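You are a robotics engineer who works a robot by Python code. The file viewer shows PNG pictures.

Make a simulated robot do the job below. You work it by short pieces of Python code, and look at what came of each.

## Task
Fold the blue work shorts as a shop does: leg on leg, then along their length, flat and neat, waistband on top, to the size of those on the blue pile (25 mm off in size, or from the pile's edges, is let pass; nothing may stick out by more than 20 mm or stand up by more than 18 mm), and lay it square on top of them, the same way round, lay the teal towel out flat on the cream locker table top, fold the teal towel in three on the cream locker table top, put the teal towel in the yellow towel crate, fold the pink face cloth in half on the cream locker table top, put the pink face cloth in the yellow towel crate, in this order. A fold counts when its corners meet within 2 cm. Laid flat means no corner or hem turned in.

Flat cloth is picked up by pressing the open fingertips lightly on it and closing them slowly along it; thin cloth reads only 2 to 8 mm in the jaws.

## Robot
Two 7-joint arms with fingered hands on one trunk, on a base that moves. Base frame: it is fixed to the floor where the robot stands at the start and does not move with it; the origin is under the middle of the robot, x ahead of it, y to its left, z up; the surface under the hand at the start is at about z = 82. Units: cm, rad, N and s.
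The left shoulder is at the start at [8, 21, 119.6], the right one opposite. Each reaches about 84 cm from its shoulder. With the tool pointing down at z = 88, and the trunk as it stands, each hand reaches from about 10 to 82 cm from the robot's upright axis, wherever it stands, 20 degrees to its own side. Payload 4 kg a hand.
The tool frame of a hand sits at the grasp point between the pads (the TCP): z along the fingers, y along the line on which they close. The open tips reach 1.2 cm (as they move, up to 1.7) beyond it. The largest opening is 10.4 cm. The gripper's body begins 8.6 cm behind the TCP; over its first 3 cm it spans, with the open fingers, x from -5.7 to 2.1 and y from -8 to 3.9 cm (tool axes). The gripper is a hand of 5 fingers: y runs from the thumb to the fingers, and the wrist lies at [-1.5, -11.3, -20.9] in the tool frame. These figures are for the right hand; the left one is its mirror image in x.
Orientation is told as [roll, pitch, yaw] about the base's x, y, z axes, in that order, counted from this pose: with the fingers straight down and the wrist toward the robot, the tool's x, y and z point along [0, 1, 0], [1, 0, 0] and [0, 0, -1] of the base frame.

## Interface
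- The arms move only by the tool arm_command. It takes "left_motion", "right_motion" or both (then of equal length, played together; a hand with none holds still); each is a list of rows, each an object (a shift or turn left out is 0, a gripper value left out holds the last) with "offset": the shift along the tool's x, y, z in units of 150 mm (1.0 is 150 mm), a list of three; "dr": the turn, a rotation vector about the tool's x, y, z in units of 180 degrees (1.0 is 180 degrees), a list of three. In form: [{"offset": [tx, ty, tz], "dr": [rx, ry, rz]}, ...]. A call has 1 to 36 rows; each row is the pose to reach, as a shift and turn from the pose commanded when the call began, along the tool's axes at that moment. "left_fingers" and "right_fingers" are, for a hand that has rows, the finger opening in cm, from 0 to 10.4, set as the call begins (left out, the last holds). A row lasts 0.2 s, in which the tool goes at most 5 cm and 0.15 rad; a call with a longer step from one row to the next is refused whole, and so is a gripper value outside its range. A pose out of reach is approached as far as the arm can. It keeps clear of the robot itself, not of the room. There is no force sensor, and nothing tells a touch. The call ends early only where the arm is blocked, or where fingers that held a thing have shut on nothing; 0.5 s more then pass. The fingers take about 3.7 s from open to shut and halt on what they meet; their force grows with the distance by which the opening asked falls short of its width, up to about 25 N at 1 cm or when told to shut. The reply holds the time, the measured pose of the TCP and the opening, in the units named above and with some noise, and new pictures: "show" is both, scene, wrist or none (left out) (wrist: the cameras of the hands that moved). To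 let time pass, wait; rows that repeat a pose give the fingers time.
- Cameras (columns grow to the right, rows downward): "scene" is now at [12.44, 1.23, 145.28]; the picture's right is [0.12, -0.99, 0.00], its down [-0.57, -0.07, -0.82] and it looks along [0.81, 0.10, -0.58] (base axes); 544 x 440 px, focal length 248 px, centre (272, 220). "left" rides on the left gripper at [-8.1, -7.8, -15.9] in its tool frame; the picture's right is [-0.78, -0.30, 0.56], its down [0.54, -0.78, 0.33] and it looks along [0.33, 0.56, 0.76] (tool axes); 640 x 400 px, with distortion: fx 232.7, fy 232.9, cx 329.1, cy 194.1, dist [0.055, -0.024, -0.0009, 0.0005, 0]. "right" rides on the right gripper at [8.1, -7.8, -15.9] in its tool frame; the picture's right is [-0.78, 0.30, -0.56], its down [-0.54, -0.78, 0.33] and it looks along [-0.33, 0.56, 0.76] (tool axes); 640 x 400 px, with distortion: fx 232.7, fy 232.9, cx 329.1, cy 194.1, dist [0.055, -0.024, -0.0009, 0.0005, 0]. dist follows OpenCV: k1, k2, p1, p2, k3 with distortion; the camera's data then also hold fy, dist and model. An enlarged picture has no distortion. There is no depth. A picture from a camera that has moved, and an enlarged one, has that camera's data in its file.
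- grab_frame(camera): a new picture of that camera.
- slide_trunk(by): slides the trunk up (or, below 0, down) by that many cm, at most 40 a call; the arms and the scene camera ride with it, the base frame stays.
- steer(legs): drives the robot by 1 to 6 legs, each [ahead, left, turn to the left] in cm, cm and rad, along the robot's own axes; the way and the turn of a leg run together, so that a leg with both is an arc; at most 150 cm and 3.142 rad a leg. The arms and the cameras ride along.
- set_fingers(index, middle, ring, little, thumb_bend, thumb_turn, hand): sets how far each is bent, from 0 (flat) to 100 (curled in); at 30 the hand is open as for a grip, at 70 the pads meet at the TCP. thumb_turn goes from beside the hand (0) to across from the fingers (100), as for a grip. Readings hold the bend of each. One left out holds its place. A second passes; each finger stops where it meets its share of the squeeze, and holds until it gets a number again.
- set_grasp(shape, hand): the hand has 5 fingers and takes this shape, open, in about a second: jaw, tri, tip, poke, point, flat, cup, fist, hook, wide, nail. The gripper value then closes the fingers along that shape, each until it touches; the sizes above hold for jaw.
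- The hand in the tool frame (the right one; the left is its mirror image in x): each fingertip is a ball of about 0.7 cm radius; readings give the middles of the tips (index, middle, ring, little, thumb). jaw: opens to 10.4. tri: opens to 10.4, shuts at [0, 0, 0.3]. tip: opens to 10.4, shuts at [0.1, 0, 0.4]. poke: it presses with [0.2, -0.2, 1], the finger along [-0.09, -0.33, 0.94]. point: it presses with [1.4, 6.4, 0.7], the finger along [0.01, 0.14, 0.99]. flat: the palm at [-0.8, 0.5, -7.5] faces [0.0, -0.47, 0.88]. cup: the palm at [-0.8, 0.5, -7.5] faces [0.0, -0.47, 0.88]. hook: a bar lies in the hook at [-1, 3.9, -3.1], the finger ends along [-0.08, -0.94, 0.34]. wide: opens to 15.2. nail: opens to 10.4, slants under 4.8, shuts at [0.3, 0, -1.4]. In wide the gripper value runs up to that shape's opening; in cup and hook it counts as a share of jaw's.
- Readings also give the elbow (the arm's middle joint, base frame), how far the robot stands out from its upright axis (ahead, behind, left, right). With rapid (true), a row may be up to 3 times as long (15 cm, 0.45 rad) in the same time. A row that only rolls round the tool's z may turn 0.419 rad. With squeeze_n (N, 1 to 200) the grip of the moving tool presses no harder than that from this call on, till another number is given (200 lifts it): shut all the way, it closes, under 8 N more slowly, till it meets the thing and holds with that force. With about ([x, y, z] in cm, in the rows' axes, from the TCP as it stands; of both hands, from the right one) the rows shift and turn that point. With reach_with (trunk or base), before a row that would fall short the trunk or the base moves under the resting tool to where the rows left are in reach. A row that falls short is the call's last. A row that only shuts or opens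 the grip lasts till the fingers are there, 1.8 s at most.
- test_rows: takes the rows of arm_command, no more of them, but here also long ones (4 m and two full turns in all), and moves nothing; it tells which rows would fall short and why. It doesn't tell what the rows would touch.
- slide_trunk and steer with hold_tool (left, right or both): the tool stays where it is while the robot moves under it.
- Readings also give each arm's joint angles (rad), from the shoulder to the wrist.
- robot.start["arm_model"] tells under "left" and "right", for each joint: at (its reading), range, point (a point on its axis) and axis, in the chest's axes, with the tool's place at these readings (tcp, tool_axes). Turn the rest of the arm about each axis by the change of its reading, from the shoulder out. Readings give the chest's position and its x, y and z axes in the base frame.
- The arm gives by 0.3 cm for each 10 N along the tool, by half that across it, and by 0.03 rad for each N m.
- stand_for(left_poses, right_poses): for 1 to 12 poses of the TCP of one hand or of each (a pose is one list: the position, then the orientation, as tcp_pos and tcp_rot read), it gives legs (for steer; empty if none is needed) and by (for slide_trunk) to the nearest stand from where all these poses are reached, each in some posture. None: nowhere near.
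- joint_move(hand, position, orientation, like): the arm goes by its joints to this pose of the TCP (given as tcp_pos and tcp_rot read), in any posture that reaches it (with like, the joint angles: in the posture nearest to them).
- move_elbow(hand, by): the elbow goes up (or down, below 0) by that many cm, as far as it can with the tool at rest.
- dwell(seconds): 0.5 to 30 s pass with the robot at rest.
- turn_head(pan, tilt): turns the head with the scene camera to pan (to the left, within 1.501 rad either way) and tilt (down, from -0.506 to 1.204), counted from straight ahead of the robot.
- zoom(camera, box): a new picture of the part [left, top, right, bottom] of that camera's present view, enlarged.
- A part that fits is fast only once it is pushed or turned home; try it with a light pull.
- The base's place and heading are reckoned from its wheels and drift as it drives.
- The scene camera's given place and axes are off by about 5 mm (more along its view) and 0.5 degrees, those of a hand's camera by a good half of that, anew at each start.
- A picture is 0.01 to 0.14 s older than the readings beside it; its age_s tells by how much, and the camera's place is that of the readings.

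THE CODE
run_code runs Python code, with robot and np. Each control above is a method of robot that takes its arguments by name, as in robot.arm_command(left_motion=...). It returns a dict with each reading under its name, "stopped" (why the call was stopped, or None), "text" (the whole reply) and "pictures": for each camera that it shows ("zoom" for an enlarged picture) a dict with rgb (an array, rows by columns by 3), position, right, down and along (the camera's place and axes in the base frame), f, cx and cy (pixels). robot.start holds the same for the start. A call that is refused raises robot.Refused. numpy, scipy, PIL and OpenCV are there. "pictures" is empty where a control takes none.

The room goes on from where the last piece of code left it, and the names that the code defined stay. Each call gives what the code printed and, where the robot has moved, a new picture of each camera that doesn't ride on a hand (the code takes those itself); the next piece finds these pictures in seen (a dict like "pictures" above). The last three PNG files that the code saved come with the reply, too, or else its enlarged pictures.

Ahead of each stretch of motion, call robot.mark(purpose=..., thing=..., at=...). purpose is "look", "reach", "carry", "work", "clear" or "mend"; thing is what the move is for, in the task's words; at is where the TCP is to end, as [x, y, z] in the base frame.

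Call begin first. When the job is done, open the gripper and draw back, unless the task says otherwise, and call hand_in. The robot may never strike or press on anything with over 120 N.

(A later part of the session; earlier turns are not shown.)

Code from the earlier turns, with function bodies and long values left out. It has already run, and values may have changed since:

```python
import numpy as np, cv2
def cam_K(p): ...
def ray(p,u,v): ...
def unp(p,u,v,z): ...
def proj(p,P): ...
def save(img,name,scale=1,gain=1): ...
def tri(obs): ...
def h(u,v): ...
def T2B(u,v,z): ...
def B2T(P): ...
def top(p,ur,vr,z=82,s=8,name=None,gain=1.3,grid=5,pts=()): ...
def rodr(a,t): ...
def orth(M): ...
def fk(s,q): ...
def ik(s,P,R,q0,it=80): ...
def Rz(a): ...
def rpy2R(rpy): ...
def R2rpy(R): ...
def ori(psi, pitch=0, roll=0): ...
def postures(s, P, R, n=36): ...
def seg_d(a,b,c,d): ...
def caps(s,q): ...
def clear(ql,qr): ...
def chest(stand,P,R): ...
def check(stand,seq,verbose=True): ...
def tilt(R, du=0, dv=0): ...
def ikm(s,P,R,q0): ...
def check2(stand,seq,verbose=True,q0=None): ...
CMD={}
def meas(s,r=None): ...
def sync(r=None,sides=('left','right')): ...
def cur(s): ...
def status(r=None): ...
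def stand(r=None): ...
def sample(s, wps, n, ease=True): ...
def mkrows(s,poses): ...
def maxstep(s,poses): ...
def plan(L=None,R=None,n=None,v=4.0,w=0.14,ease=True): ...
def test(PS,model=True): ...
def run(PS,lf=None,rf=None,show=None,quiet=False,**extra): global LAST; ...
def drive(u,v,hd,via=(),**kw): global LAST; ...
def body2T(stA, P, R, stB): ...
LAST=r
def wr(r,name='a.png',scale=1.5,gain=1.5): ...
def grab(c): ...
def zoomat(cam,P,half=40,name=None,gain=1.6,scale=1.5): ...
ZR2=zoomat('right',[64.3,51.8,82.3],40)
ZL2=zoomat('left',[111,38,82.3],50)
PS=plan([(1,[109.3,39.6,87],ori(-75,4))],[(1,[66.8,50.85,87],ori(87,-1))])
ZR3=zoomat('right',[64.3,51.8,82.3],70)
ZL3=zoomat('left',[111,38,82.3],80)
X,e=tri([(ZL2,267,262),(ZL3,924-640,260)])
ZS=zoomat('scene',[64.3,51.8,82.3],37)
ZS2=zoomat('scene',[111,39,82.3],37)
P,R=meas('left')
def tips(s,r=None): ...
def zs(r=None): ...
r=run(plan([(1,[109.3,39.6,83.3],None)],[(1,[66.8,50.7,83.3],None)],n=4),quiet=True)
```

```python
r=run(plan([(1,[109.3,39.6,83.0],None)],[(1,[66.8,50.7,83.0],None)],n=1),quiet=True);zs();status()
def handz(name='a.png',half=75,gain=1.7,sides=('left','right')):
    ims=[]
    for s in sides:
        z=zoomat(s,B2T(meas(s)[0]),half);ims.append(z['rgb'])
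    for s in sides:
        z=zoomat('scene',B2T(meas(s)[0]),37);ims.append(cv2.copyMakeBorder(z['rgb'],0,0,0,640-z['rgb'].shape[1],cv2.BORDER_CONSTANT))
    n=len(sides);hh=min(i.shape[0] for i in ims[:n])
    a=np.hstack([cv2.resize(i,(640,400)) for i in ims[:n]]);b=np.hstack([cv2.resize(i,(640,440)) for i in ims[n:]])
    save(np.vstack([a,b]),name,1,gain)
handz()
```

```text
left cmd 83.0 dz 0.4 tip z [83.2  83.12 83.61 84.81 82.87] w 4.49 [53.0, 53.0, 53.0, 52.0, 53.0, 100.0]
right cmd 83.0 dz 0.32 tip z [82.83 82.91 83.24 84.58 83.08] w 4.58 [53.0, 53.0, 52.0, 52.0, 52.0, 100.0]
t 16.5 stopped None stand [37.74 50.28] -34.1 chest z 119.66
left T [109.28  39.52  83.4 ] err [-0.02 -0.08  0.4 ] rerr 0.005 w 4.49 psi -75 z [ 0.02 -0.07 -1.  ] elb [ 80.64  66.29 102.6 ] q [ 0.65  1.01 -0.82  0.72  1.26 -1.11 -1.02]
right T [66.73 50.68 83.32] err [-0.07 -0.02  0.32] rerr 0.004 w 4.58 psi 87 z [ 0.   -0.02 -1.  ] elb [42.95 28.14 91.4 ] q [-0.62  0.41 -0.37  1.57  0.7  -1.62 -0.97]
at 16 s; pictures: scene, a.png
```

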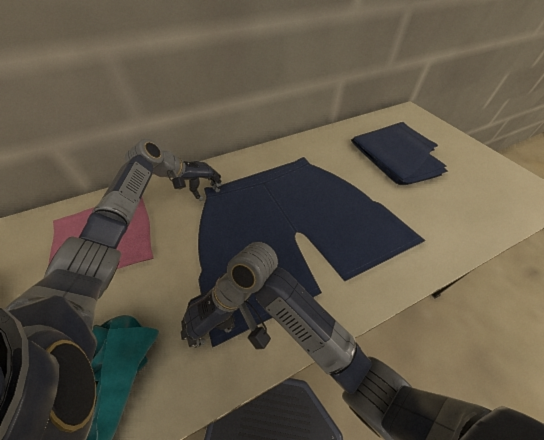

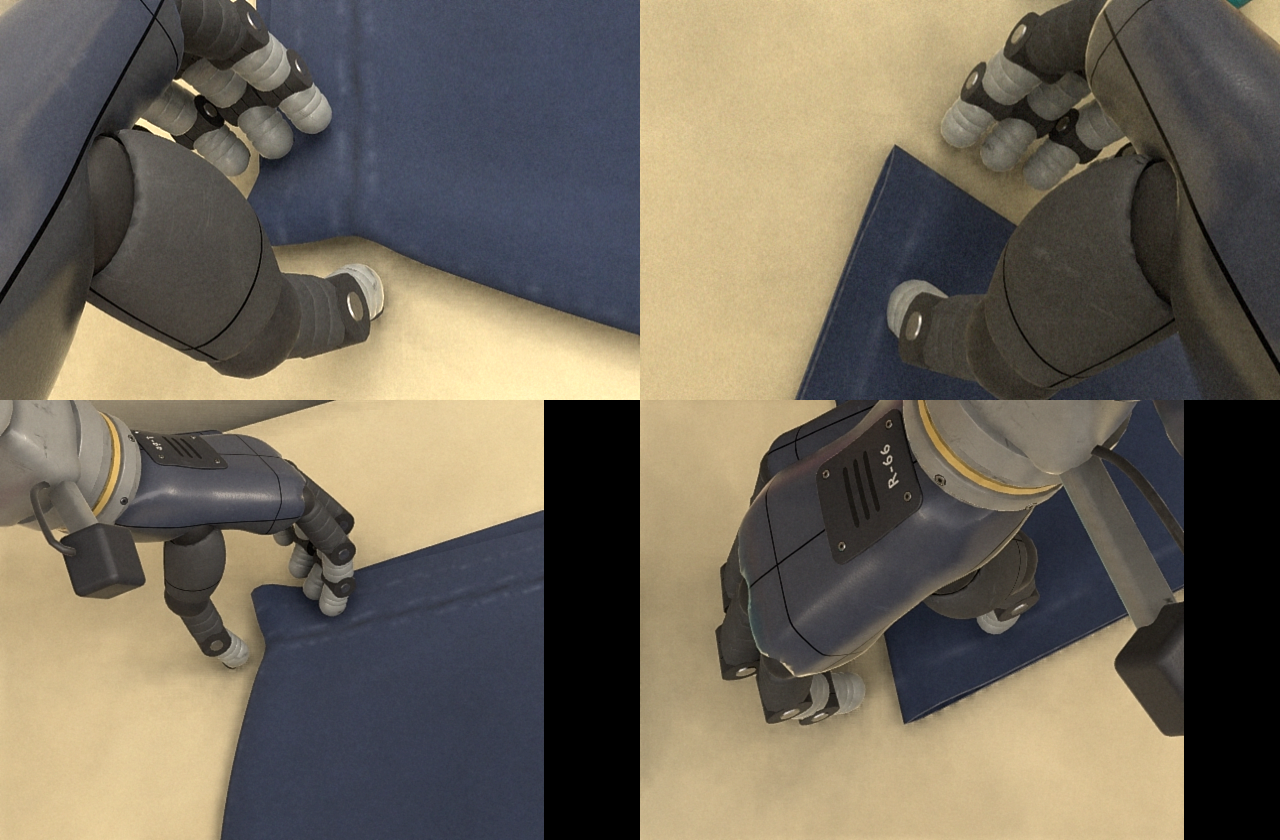

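```python
ZT=82.15
def pinch(spec,extra=3,show=None,**kw):
    # spec: side -> (shift along tool y (cm, + toward fingers), z command)
    n=max(int(np.ceil(LAST[s+'_grip_width']/2.8/0.2)) for s in spec)
    PS={}
    for s,(d,z) in spec.items():
        P,R=cur(s);y=R[:,1].copy();y[2]=0;y/=np.linalg.norm(y);ns=LAST[s+'_grip_width']/2.8/0.2
        PS[s]=[(np.r_[(P+y*d*min(1,(i+1)/ns))[:2],z],R) for i in range(n+extra)]
    return run(PS,lf=0 if 'left' in spec else None,rf=0 if 'right' in spec else None,quiet=True,show=show,**kw)
robot.mark(purpose='work',thing='blue work shorts',at=T2B(109.8,37.8,83.2).tolist())
r=pinch({'left':(1.8,83.2),'right':(-1.8,83.15)});zs();handz()
```

```text
left cmd 83.2 dz 0.25 tip z [83.03 83.05 83.35 84.75 83.05] w 0.0 [69.0, 71.0, 72.0, 72.0, 69.0, 100.0]
right cmd 83.15 dz 0.27 tip z [83.02 83.03 83.5  84.7  83.2 ] w 0.0 [70.0, 71.0, 72.0, 72.0, 70.0, 100.0]
at 19 s; pictures: scene, a.png
```

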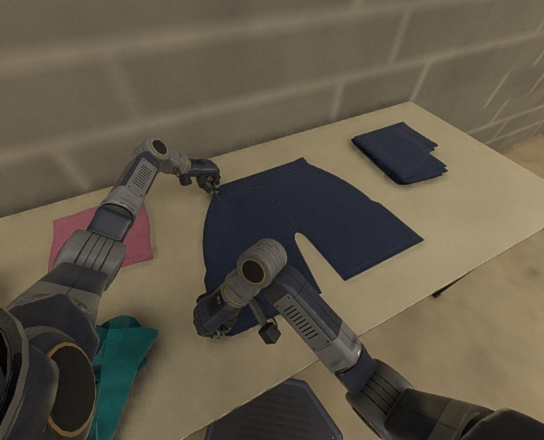

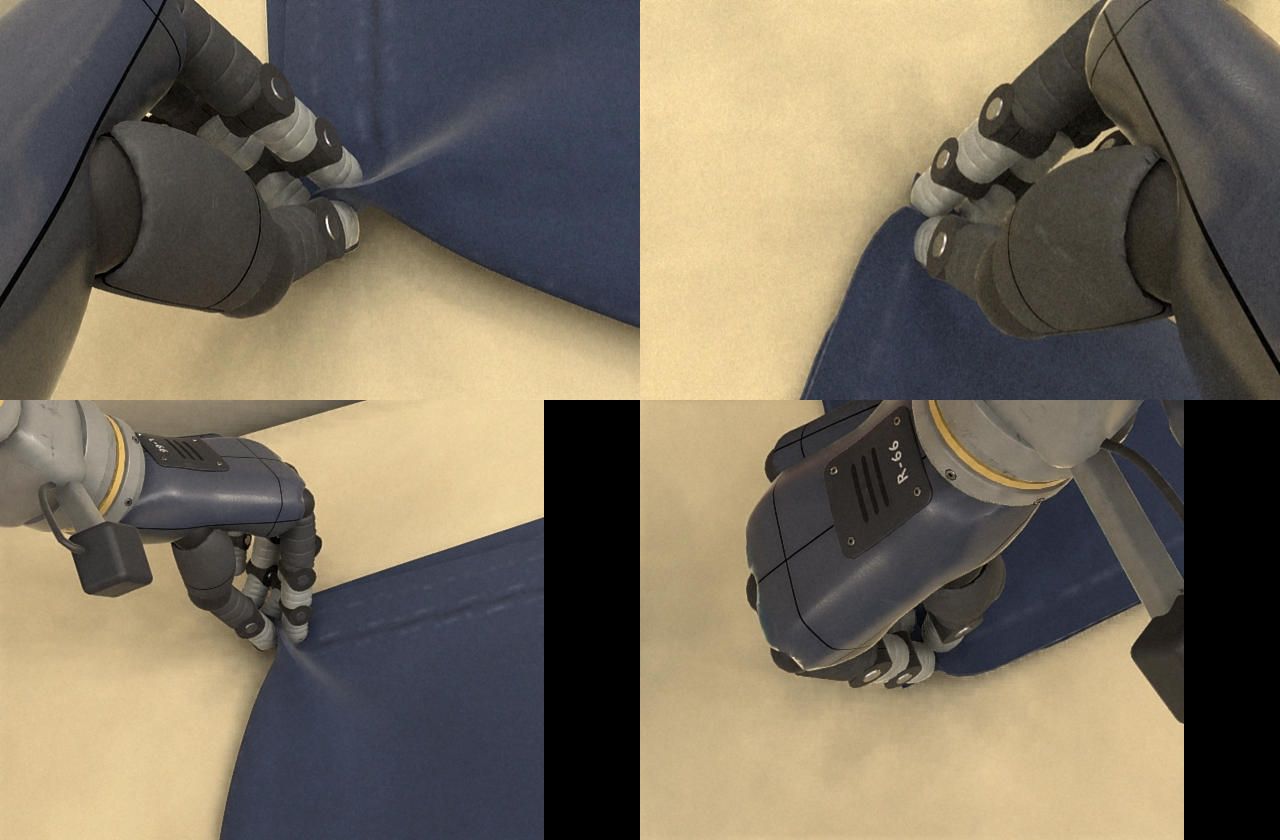

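```python
robot.mark(purpose='work',thing='blue work shorts',at=T2B(110,1.5,84).tolist())
PS=plan([(1,[109.8,35.5,89],None)],[(1,[66.7,45.5,91],None)],n=6)
r=run(PS);zs();handz(half=110)
```

```text
t 20.9 stopped None stand [37.74 50.28] -34.1 chest z 119.57
left T [109.78  35.45  89.03] err [-0.02 -0.05  0.03] rerr 0.004 w 0.0 psi -75 z [ 0.02 -0.07 -1.  ] elb [ 82.63  64.56 105.4 ] q [ 0.58  1.12 -0.84  0.73  1.27 -1.15 -0.88]
right T [66.67 45.42 91.03] err [-0.03 -0.08  0.03] rerr 0.002 w 0.0 psi 87 z [ 0.   -0.02 -1.  ] elb [45.79 27.03 92.6 ] q [-0.53  0.52 -0.3   1.73  0.8  -1.9  -0.91]
left cmd 89.0 dz 0.03 tip z [88.62 88.63 88.93 90.33 88.63] w 0.0 [68.0, 71.0, 72.0, 72.0, 70.0, 100.0]
right cmd 91.0 dz 0.03 tip z [90.63 90.64 91.02 92.3  90.75] w 0.0 [70.0, 71.0, 72.0, 72.0, 70.0, 100.0]
at 21 s; pictures: scene, a.png
```

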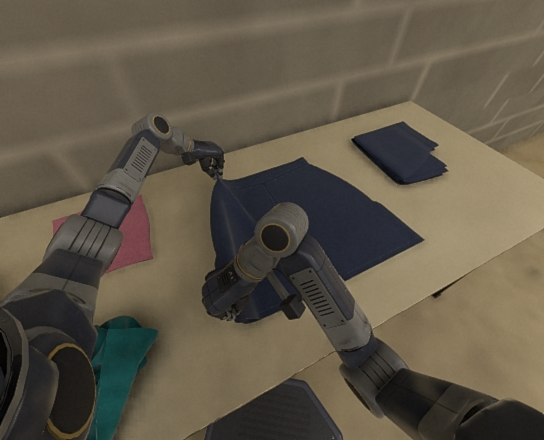

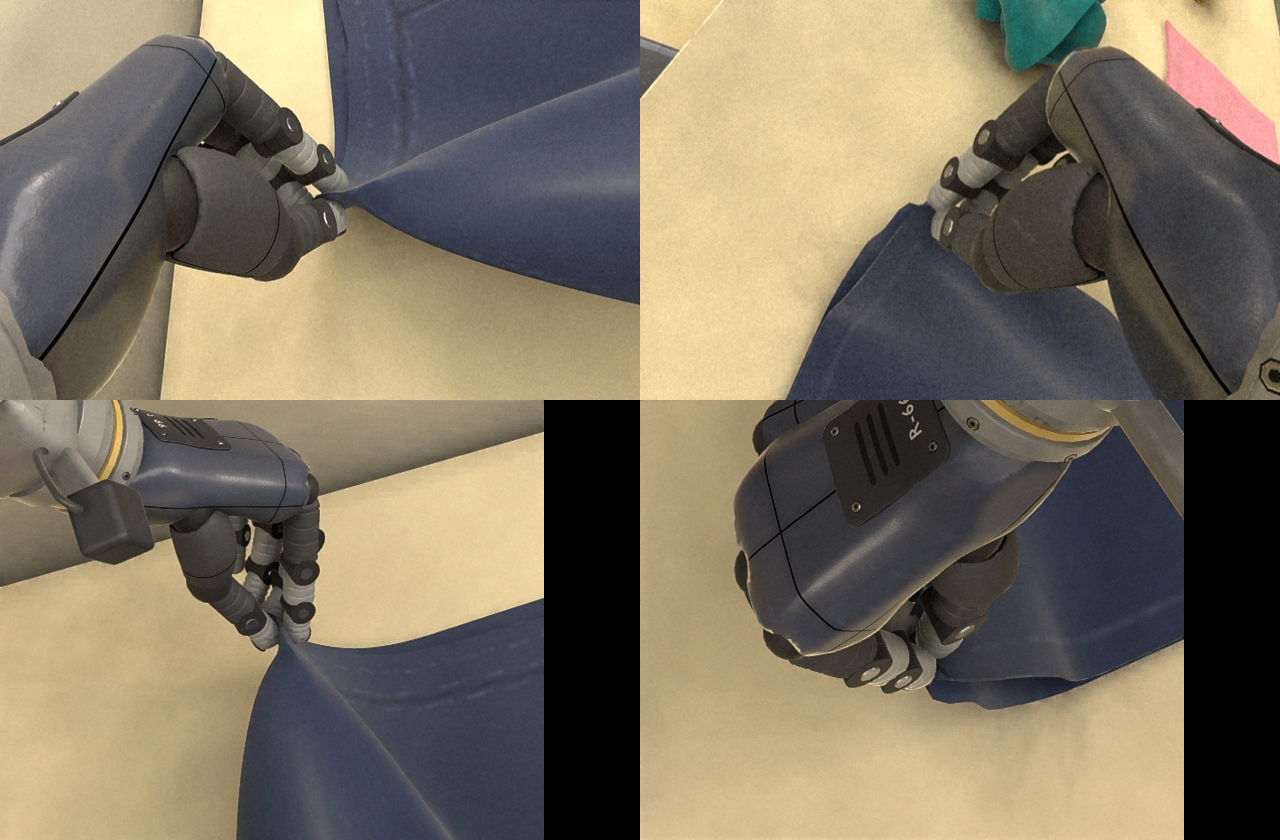

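```python
PS=plan([(1,[109.8,32.3,93],ori(-72,0))],[(0.5,[66.8,41.5,97.5],ori(87,4)),(1,[67,35,102],ori(87,10))],v=3);test(PS)
SB=(38.5,25,-34)
seq=[(([109.8,7.3,93],ori(-72,0)),([67,10,102],ori(87,10))),(([110,2.7,85],tilt(ori(-72),8,25)),([67,-9,85],ori(87,35)))]
check2((*SB,119.6),seq,q0=(np.array(LAST['left_joint angles']),np.array(LAST['right_joint angles'])))
r=run(PS);handz(half=150)
```

```text
n [7, 7] [array([1.  , 0.02]), array([2.88, 0.04])] every row is in reach
left fingertips at the last pose, as now bent (base frame): [[113.5, -6.9, 92.5], [115.4, -6.8, 92.6], [116.9, -6.4, 92.9], [118.5, -6.6, 94.4], [114.3, -5.5, 92.7]]
right fingertips at the last pose, as now bent (base frame): [[74.4, 11.1, 101.7], [76.0, 10.5, 101.7], [77.3, 9.4, 102.0], [78.7, 8.8, 103.3], [74.6, 9.9, 101.6]]
model err 0.0 0.0 min clr 13.9 at 0
0.0 0.0 clr 20.1 [ 0.5   1.23 -0.87  0.7   1.21 -1.19 -0.69] [-0.01  0.79 -0.47  1.74  1.4  -1.99 -0.8 ] elz 108 97
0.2 0.0 clr 26.6 [ 0.    1.37 -1.05  0.03  1.03 -1.02 -0.74] [ 0.49  0.79 -0.75  0.8   1.67 -2.01 -1.86] elz 113 97
t 23.2 stopped None stand [37.74 50.28] -34.1 chest z 119.62
left T [109.71  32.19  93.05] err [-0.09 -0.11  0.05] rerr 0.004 w 0.0 psi -72 z [ 0. -0. -1.] elb [ 84.08  62.   108.6 ] q [ 0.49  1.24 -0.87  0.7   1.21 -1.19 -0.68]
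right T [ 66.91  35.01 102.02] err [-0.09  0.01  0.02] rerr 0.004 w 0.0 psi 87 z [ 0.01  0.17 -0.98] elb [48.7  15.86 97.6 ] q [ 0.03  0.81 -0.52  1.74  1.43 -1.97 -0.8 ]
at 23 s; pictures: scene, a.png
```

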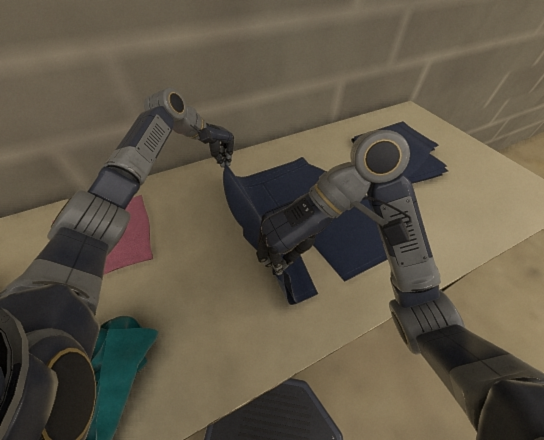

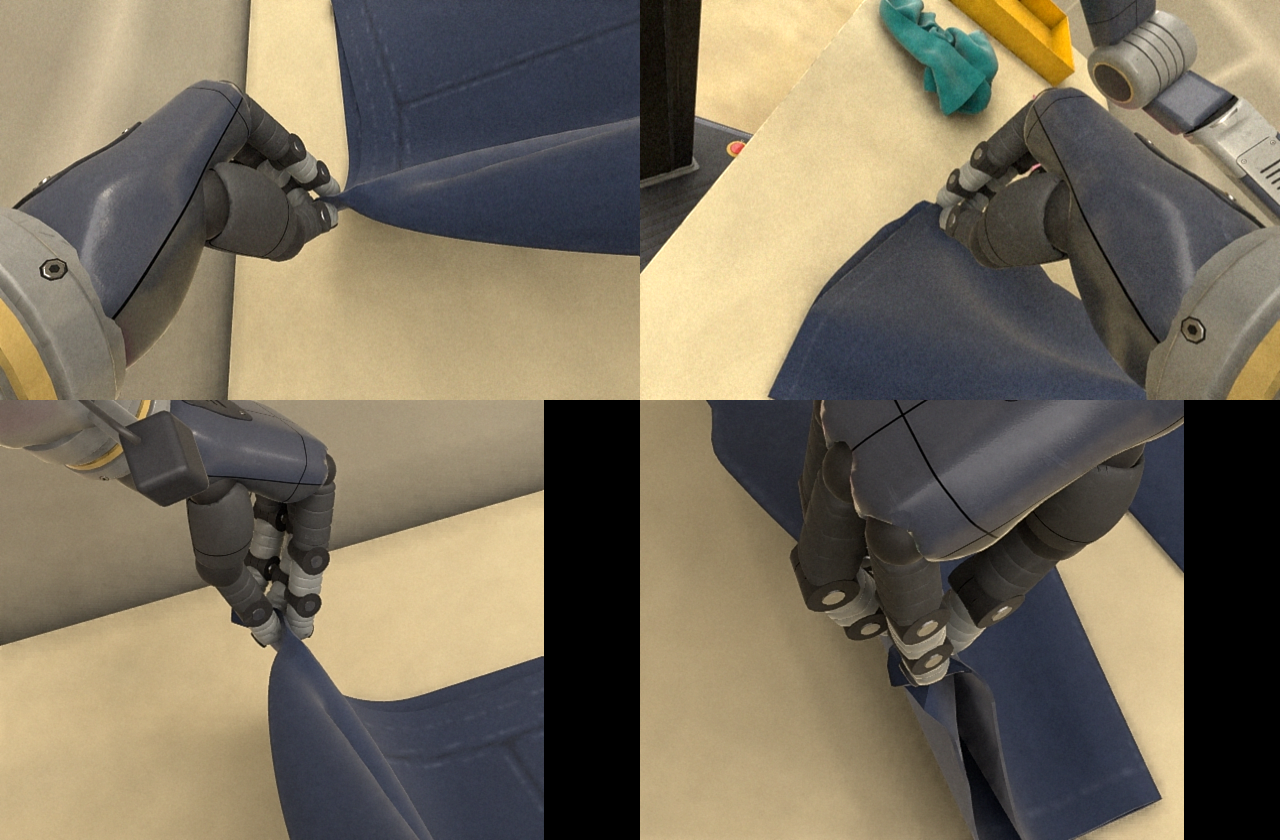

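```python
r=drive(38.0,26.3,-34.1)
S5=r['pictures']['scene'];L4=grab('left');R4=grab('right')
save(np.vstack([L4['rgb'],R4['rgb']]),'a.png',1.5,1.6)
Z=zoomat('scene',[88,10,86],120,'b.png',1.7,2)
top(S5,(50,125),(-30,50),s=11,name='c.png',z=82.5,gain=1.6);
```

```text
legs [[ 13.66 -19.71  -0.  ]]
t 25.9 stopped None stand [38.25 26.17] -34.1 chest z 119.63
left T [110.26   7.83  93.07] err [0. 0. 0.] rerr 0.0 w 0.0 psi -72 z [ 0. -0. -1.] elb [ 84.6   37.56 108.6 ] q [ 0.49  1.24 -0.87  0.7   1.21 -1.19 -0.69]
right T [ 67.42  10.56 102.07] err [0. 0. 0.] rerr 0.0 w 0.0 psi 87 z [ 0.01  0.17 -0.99] elb [49.23 -8.58 97.6 ] q [ 0.02  0.81 -0.51  1.74  1.43 -1.97 -0.8 ]
at 26 s; pictures: scene, a.png, b.png, c.png
```

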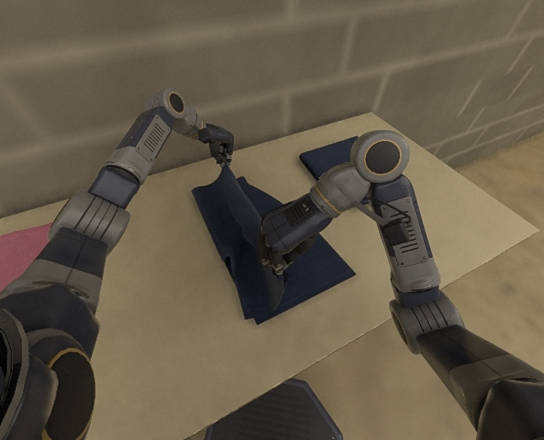

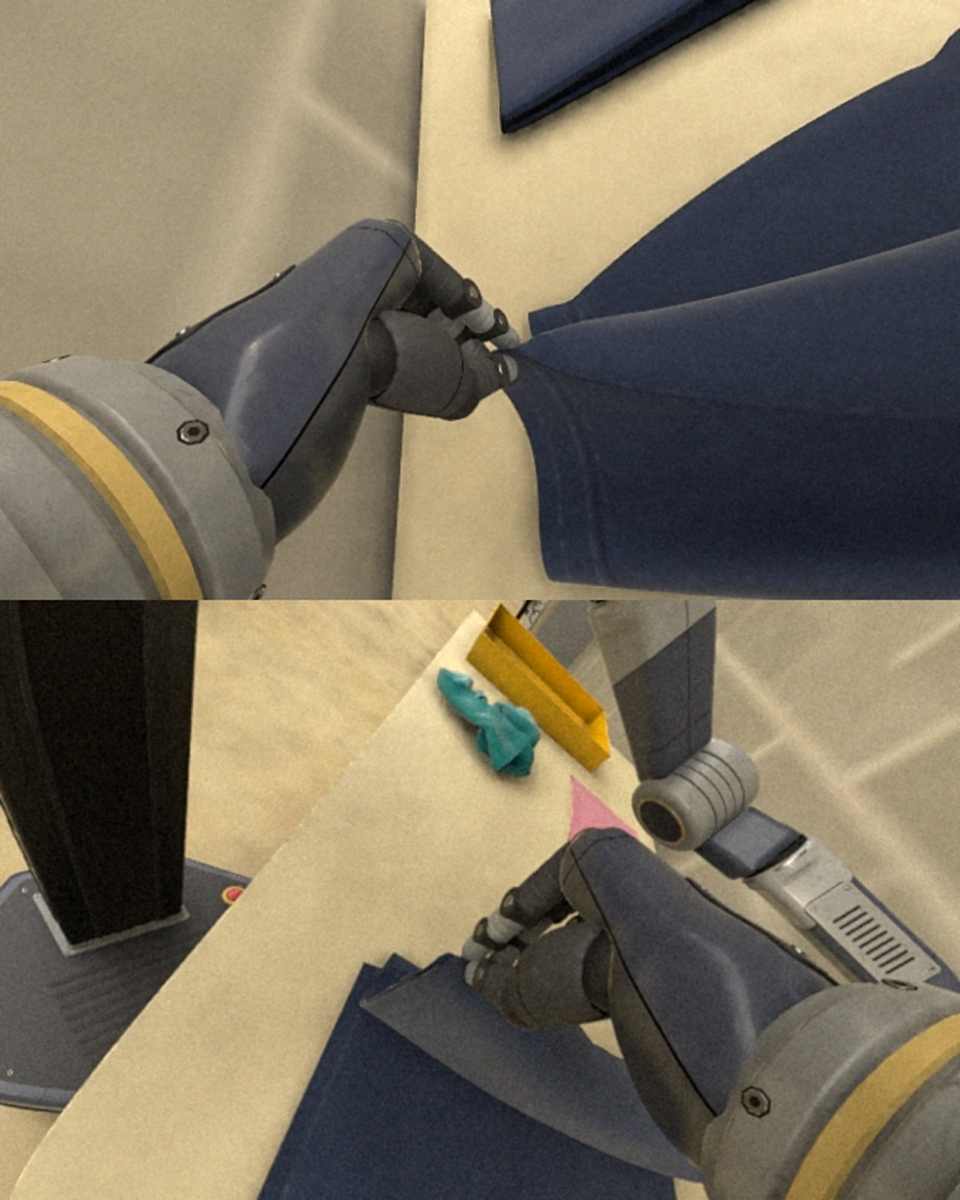

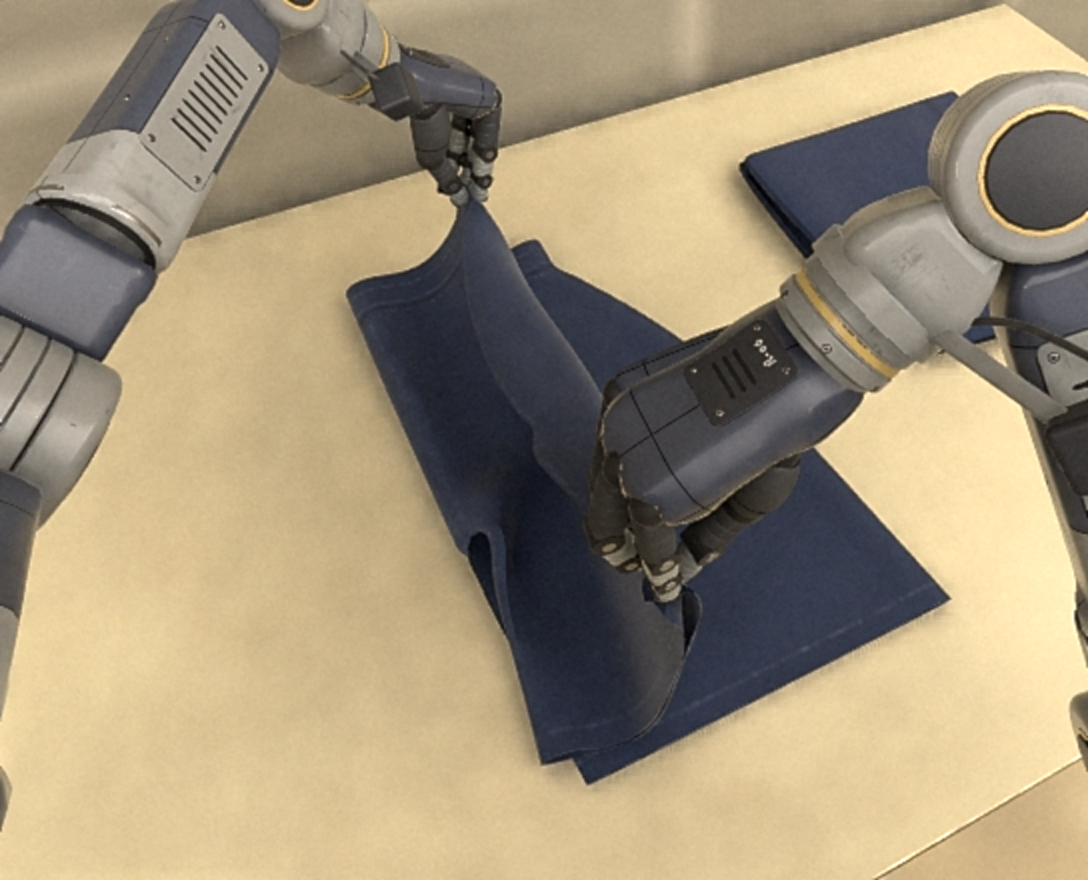

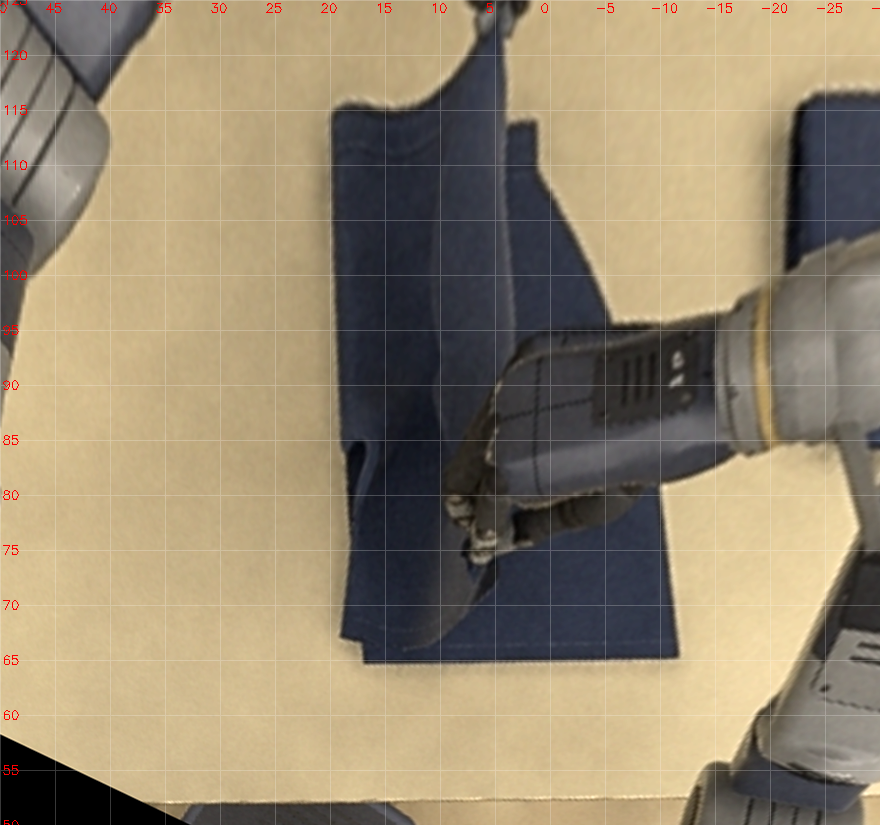

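```python
RLp=tilt(ori(-75),8,28)
PS=plan([(0.5,[110.3,5.2,89.5],tilt(ori(-73),4,15)),(1,[110.3,3.3,85.6],RLp)],[(0.5,[67.2,-2,95],ori(87,22)),(1,[67.2,-8.8,85.6],ori(87,35))],v=3);test(PS)
```

```text
n [12, 12] [array([0.99, 0.06]), array([2.96, 0.05])] left hand would fall short: row 10, 11, 12 (row 10: joint 4 at its end (1 is at the shoulder); short by 0.8 cm and 0.035 rad; no clear posture reaches the last pose from here; it does with the base 10.0 cm ahead and 0.0 to the left; it does with the tool turned by [-0.017, -0.471, -0.227] rad about the base axes; with reach_with the robot looks for a place from which the rows are in reach)
left fingertips at the last pose, as now bent (base frame): [[104.5, -34.0, 84.8], [106.3, -34.2, 85.4], [107.6, -34.2, 86.2], [108.8, -35.2, 87.7], [105.3, -33.0, 85.7]]
right fingertips at the last pose, as now bent (base frame): [[60.0, -30.1, 85.4], [61.6, -30.7, 85.5], [63.0, -31.9, 85.5], [64.1, -33.
model err 1.6 0.0 min clr 21.2 at 0
at 26 s; pictures: scene
```

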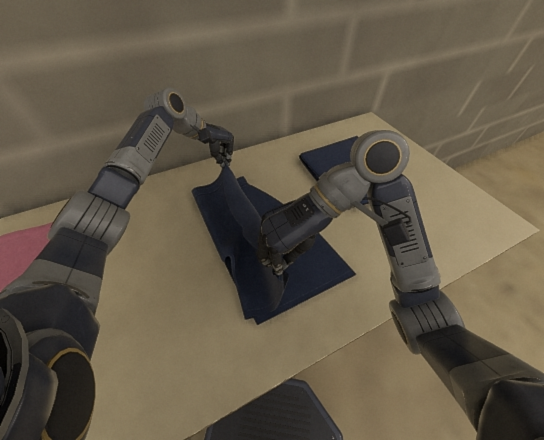

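```python
def test(PS,model=True):
    kw={s+'_motion':mkrows(s,PS[s][::-max(1,int(np.ceil(len(PS[s])/36)))][::-1]) for s in PS}
    r=robot.test_rows(**kw);t='\n'.join(l for l in r['text'].split('\n') if 'fingertips' not in l)
    print('n',[len(x) for x in PS.values()],[np.round(maxstep(s,PS[s]),2) for s in PS],t[:900])
    if model:
        n=len(next(iter(PS.values())));seq=[tuple(PS[s][i] if s in PS else cur(s) for s in('left','right')) for i in range(n)]
        o=check2(stand(),seq,False,(np.array(LAST['left_joint angles']),np.array(LAST['right_joint angles'])))
        print('model err',o[:,0].max().round(1),o[:,1].max().round(1),'min clr',o[:,2].min().round(1),'at',o[:,2].argmin())
    return 'every row is in reach' in r['text']
RLp=tilt(ori(-72),16,27)
PS=plan([(0.5,[110.3,5.2,89.5],tilt(ori(-72),8,15)),(1,[110.3,3.3,85.6],RLp)],[(0.5,[67.2,-2,95],ori(87,22)),(1,[67.2,-8.8,85.6],ori(87,35))],v=3)
if test(PS):
    r=run(PS);handz(half=130)
    Z=zoomat('scene',[88,6,84],100,'b.png',1.7,2)
    top(Z,(55,122),(-22,30),s=13,name='c.png',z=83,gain=1.8);
```

```text
n [12, 12] [array([0.99, 0.07]), array([2.96, 0.05])] every row is in reach
model err 0.0 0.0 min clr 21.2 at 0
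t 28.8 stopped None stand [38.25 26.18] -34.1 chest z 119.64
left T [110.28   3.15  85.63] err [-0.02 -0.15  0.03] rerr 0.007 w 0.0 psi -71 z [ 0.28  0.44 -0.85] elb [ 82.97  27.53 110.6 ] q [ 0.12  1.29 -1.15  0.38  0.88 -1.04 -0.56]
right T [67.19 -8.84 85.49] err [-0.01 -0.04 -0.11] rerr 0.002 w 0.0 psi 87 z [ 0.03  0.57 -0.82] elb [ 40.36 -17.05  99.6 ] q [ 0.57  0.87 -1.03  0.81  1.89 -1.93 -1.88]
at 29 s; pictures: scene, a.png, b.png, c.png
```

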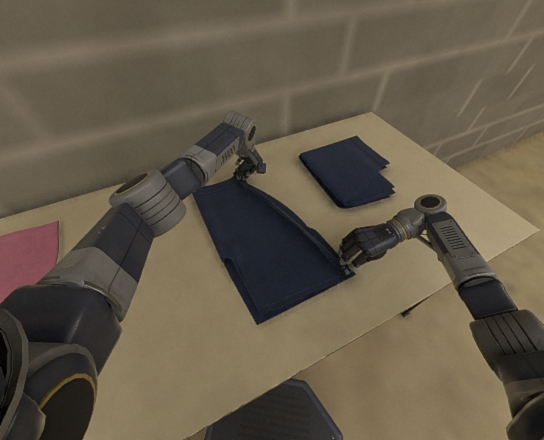

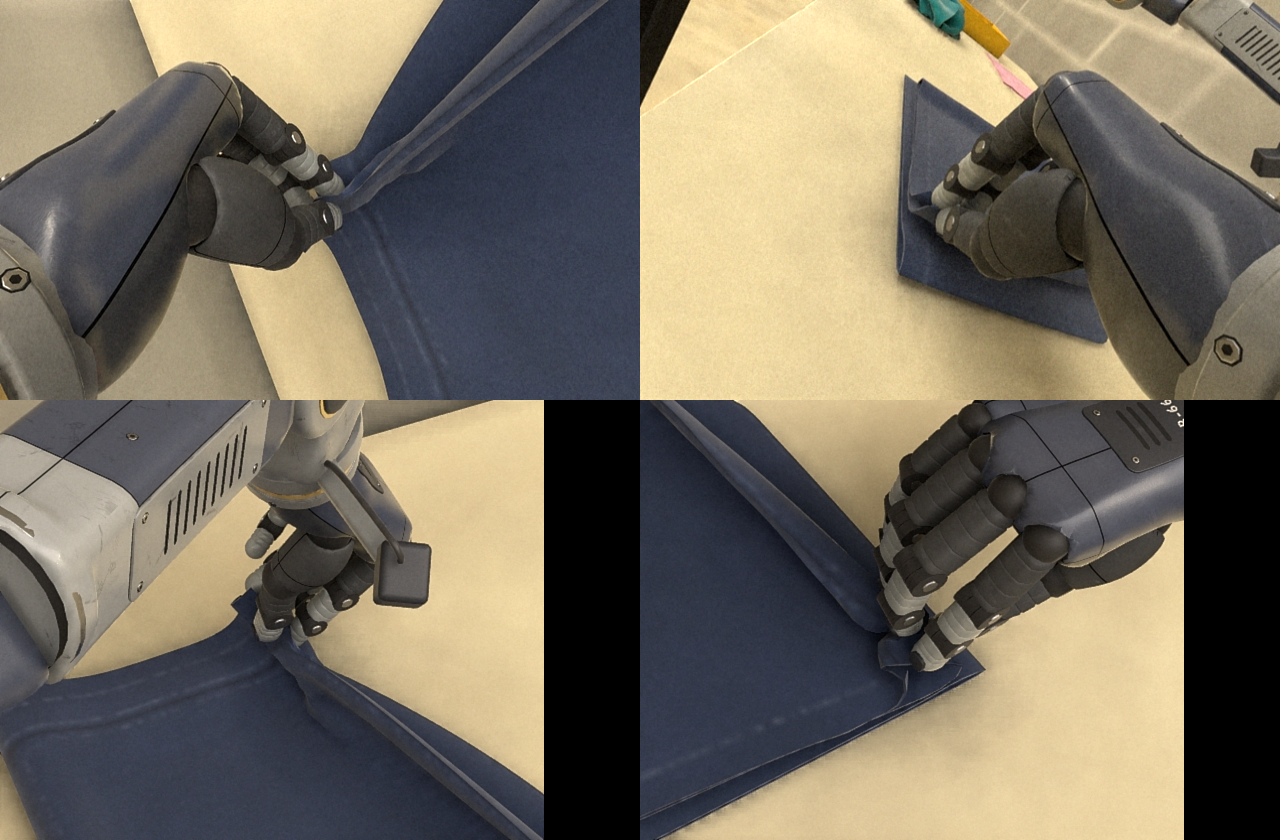

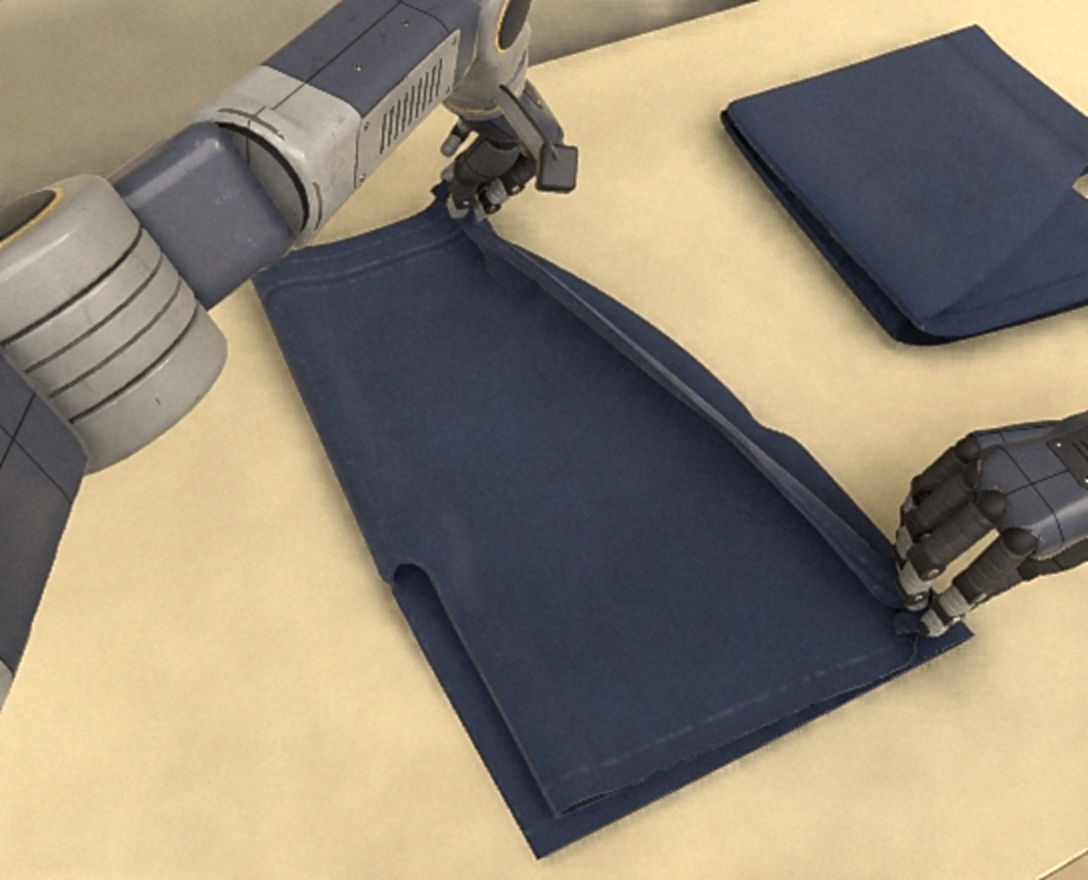

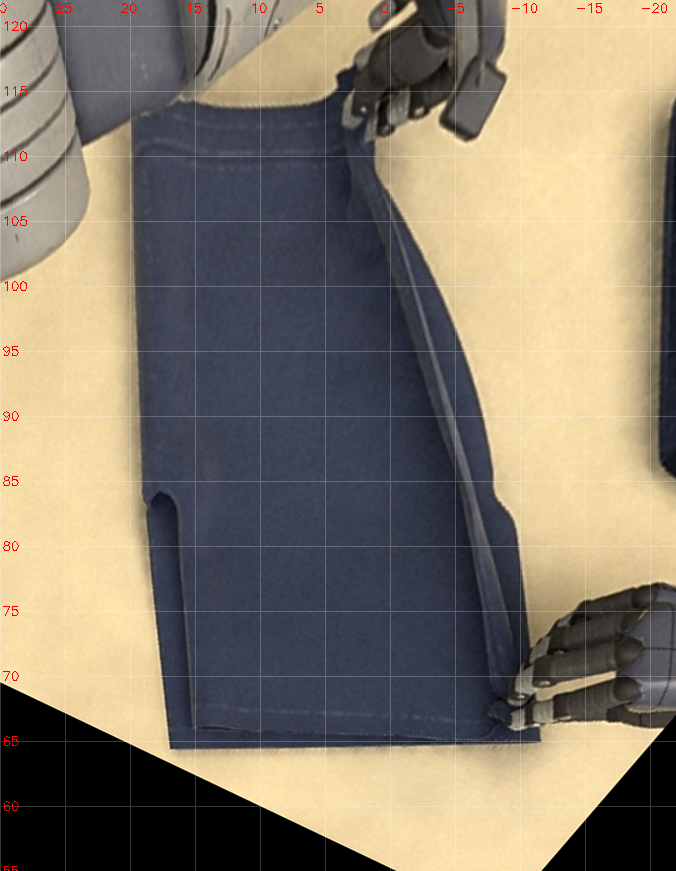

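```python
Lw=[(0.14,[110.3,9.5,93.5],tilt(ori(-72),8,12)),(0.30,[110.3,19,97.6],ori(-72)),(0.41,[110.3,25,96],ori(-72)),(0.51,[110.3,26.5,92],ori(-72)),(0.68,[110.3,18,90.5],ori(-72)),(0.86,[110.3,9.5,88],tilt(ori(-72),8,15)),(1,[110.3,6.0,85.8],RLp)]
Rw=[(0.14,[66.9,1,98.5],ori(87,22)),(0.30,[66.7,18,106.5],ori(87,8)),(0.41,[66.6,26,104],ori(87,5)),(0.51,[66.6,29,97],ori(87,5)),(0.68,[66.6,16,95],ori(87,10)),(0.86,[66.6,2,90],ori(87,24)),(1,[66.6,-4.8,85.8],ori(87,35))]
PS=plan(Lw,Rw,n=36)
robot.mark(purpose='mend',thing='blue work shorts',at=T2B(110.3,6,85.8).tolist())
if test(PS):
    r=run(PS);handz(half=130)
    Z=zoomat('scene',[88,6,84],100,'b.png',1.7,2)
    top(Z,(55,122),(-22,30),s=13,name='c.png',z=83,gain=1.8);
```

```text
n [36, 36] [array([2.42, 0.06]), array([4.13, 0.05])] every row is in reach
model err 0.0 0.0 min clr 9.0 at 16
t 36.5 stopped None stand [38.25 26.18] -34.1 chest z 119.55
left T [110.24   5.89  85.8 ] err [-0.06 -0.11  0.  ] rerr 0.005 w 0.0 psi -71 z [ 0.28  0.44 -0.85] elb [ 83.76  30.99 109.2 ] q [ 0.24  1.25 -1.14  0.56  0.83 -1.1  -0.53]
right T [66.6  -4.83 85.77] err [-0.   -0.03 -0.03] rerr 0.003 w 0.0 psi 87 z [ 0.03  0.57 -0.82] elb [ 37.96 -17.48  99.2 ] q [ 0.67  0.85 -1.22  1.01  2.   -1.79 -1.79]
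at 37 s; pictures: scene, a.png, b.png, c.png
```

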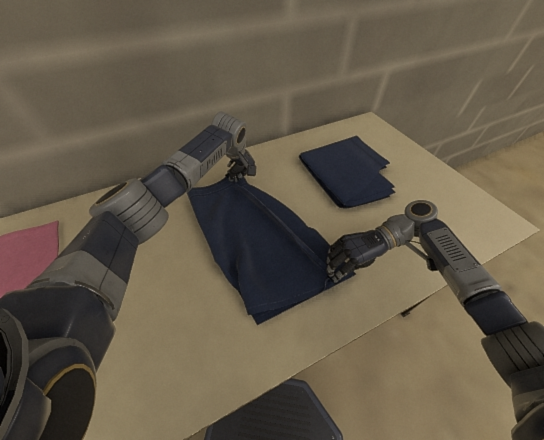

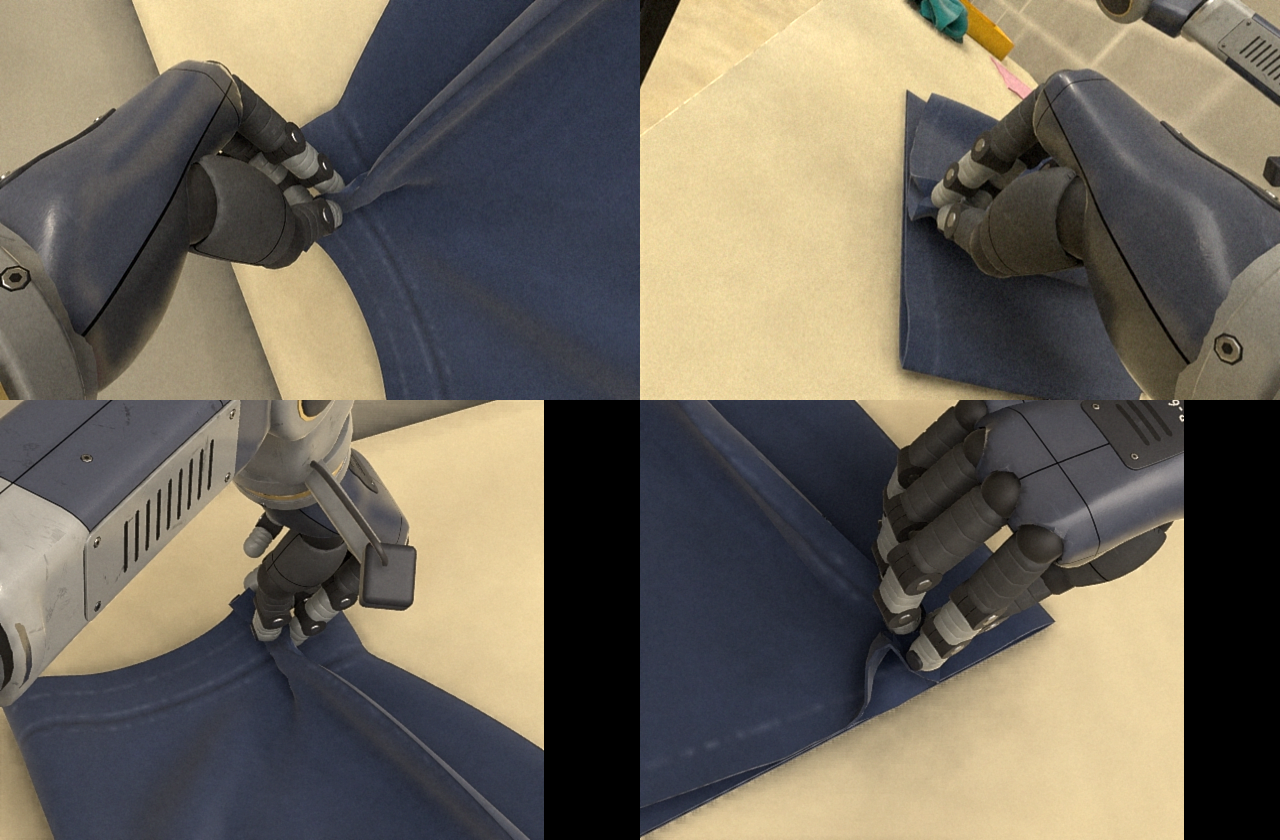

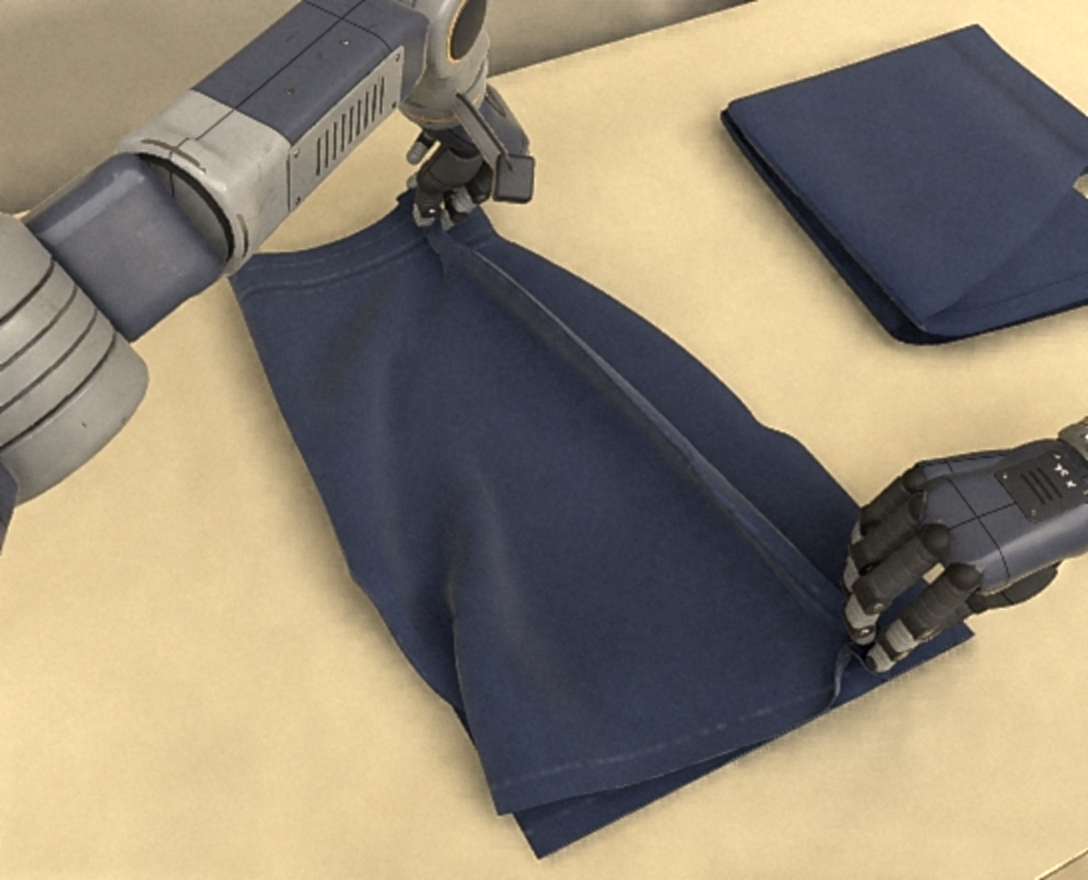

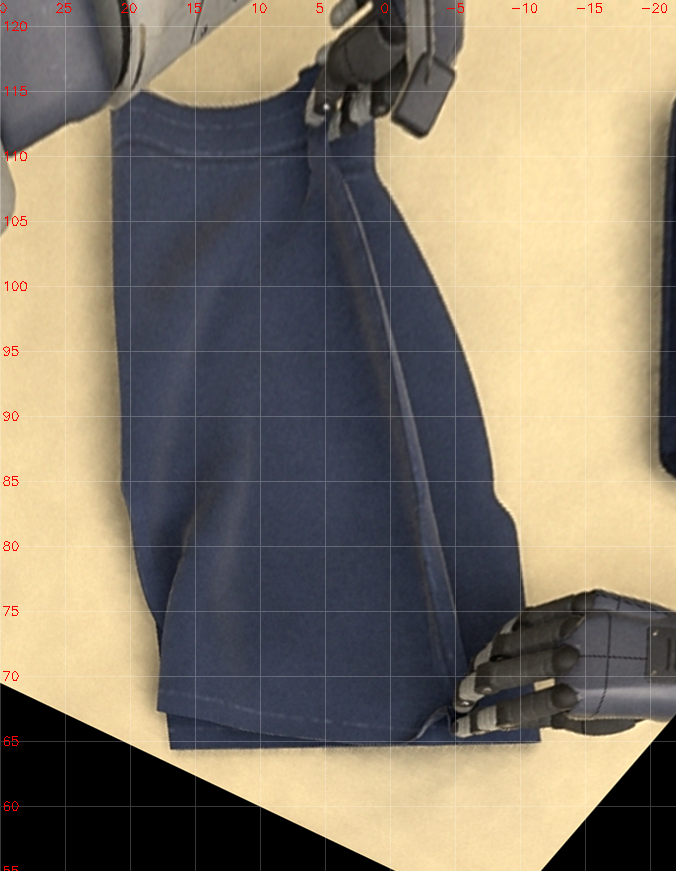

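```python
robot.mark(purpose='work',thing='blue work shorts',at=T2B(110.3,4.3,85.2).tolist())
PS=plan([(1,[110.3,4.3,85.2],None)],[(1,[66.6,-7.2,85.2],None)],n=3)
r=run(PS);handz(half=130)
def view(c=(88,6,84),half=100,ur=(55,122),vr=(-22,30),z=83,s=13,gain=1.8):
    global Z
    Z=zoomat('scene',c,half,'b.png',gain-0.1,2)
    top(Z,ur,vr,s=s,name='c.png',z=z,gain=gain)
view()
```

```text
t 37.7 stopped None stand [38.25 26.18] -34.1 chest z 119.55
left T [110.26   4.21  85.23] err [-0.04 -0.09  0.03] rerr 0.006 w 0.0 psi -71 z [ 0.28  0.44 -0.85] elb [ 83.17  28.77 109.7 ] q [ 0.17  1.26 -1.13  0.45  0.84 -1.06 -0.55]
right T [66.65 -7.21 85.15] err [ 0.05 -0.01 -0.05] rerr 0.004 w 0.0 psi 87 z [ 0.03  0.57 -0.82] elb [ 38.76 -17.94 100.  ] q [ 0.65  0.88 -1.2   0.9   2.   -1.84 -1.86]
at 38 s; pictures: scene, a.png, b.png, c.png
```

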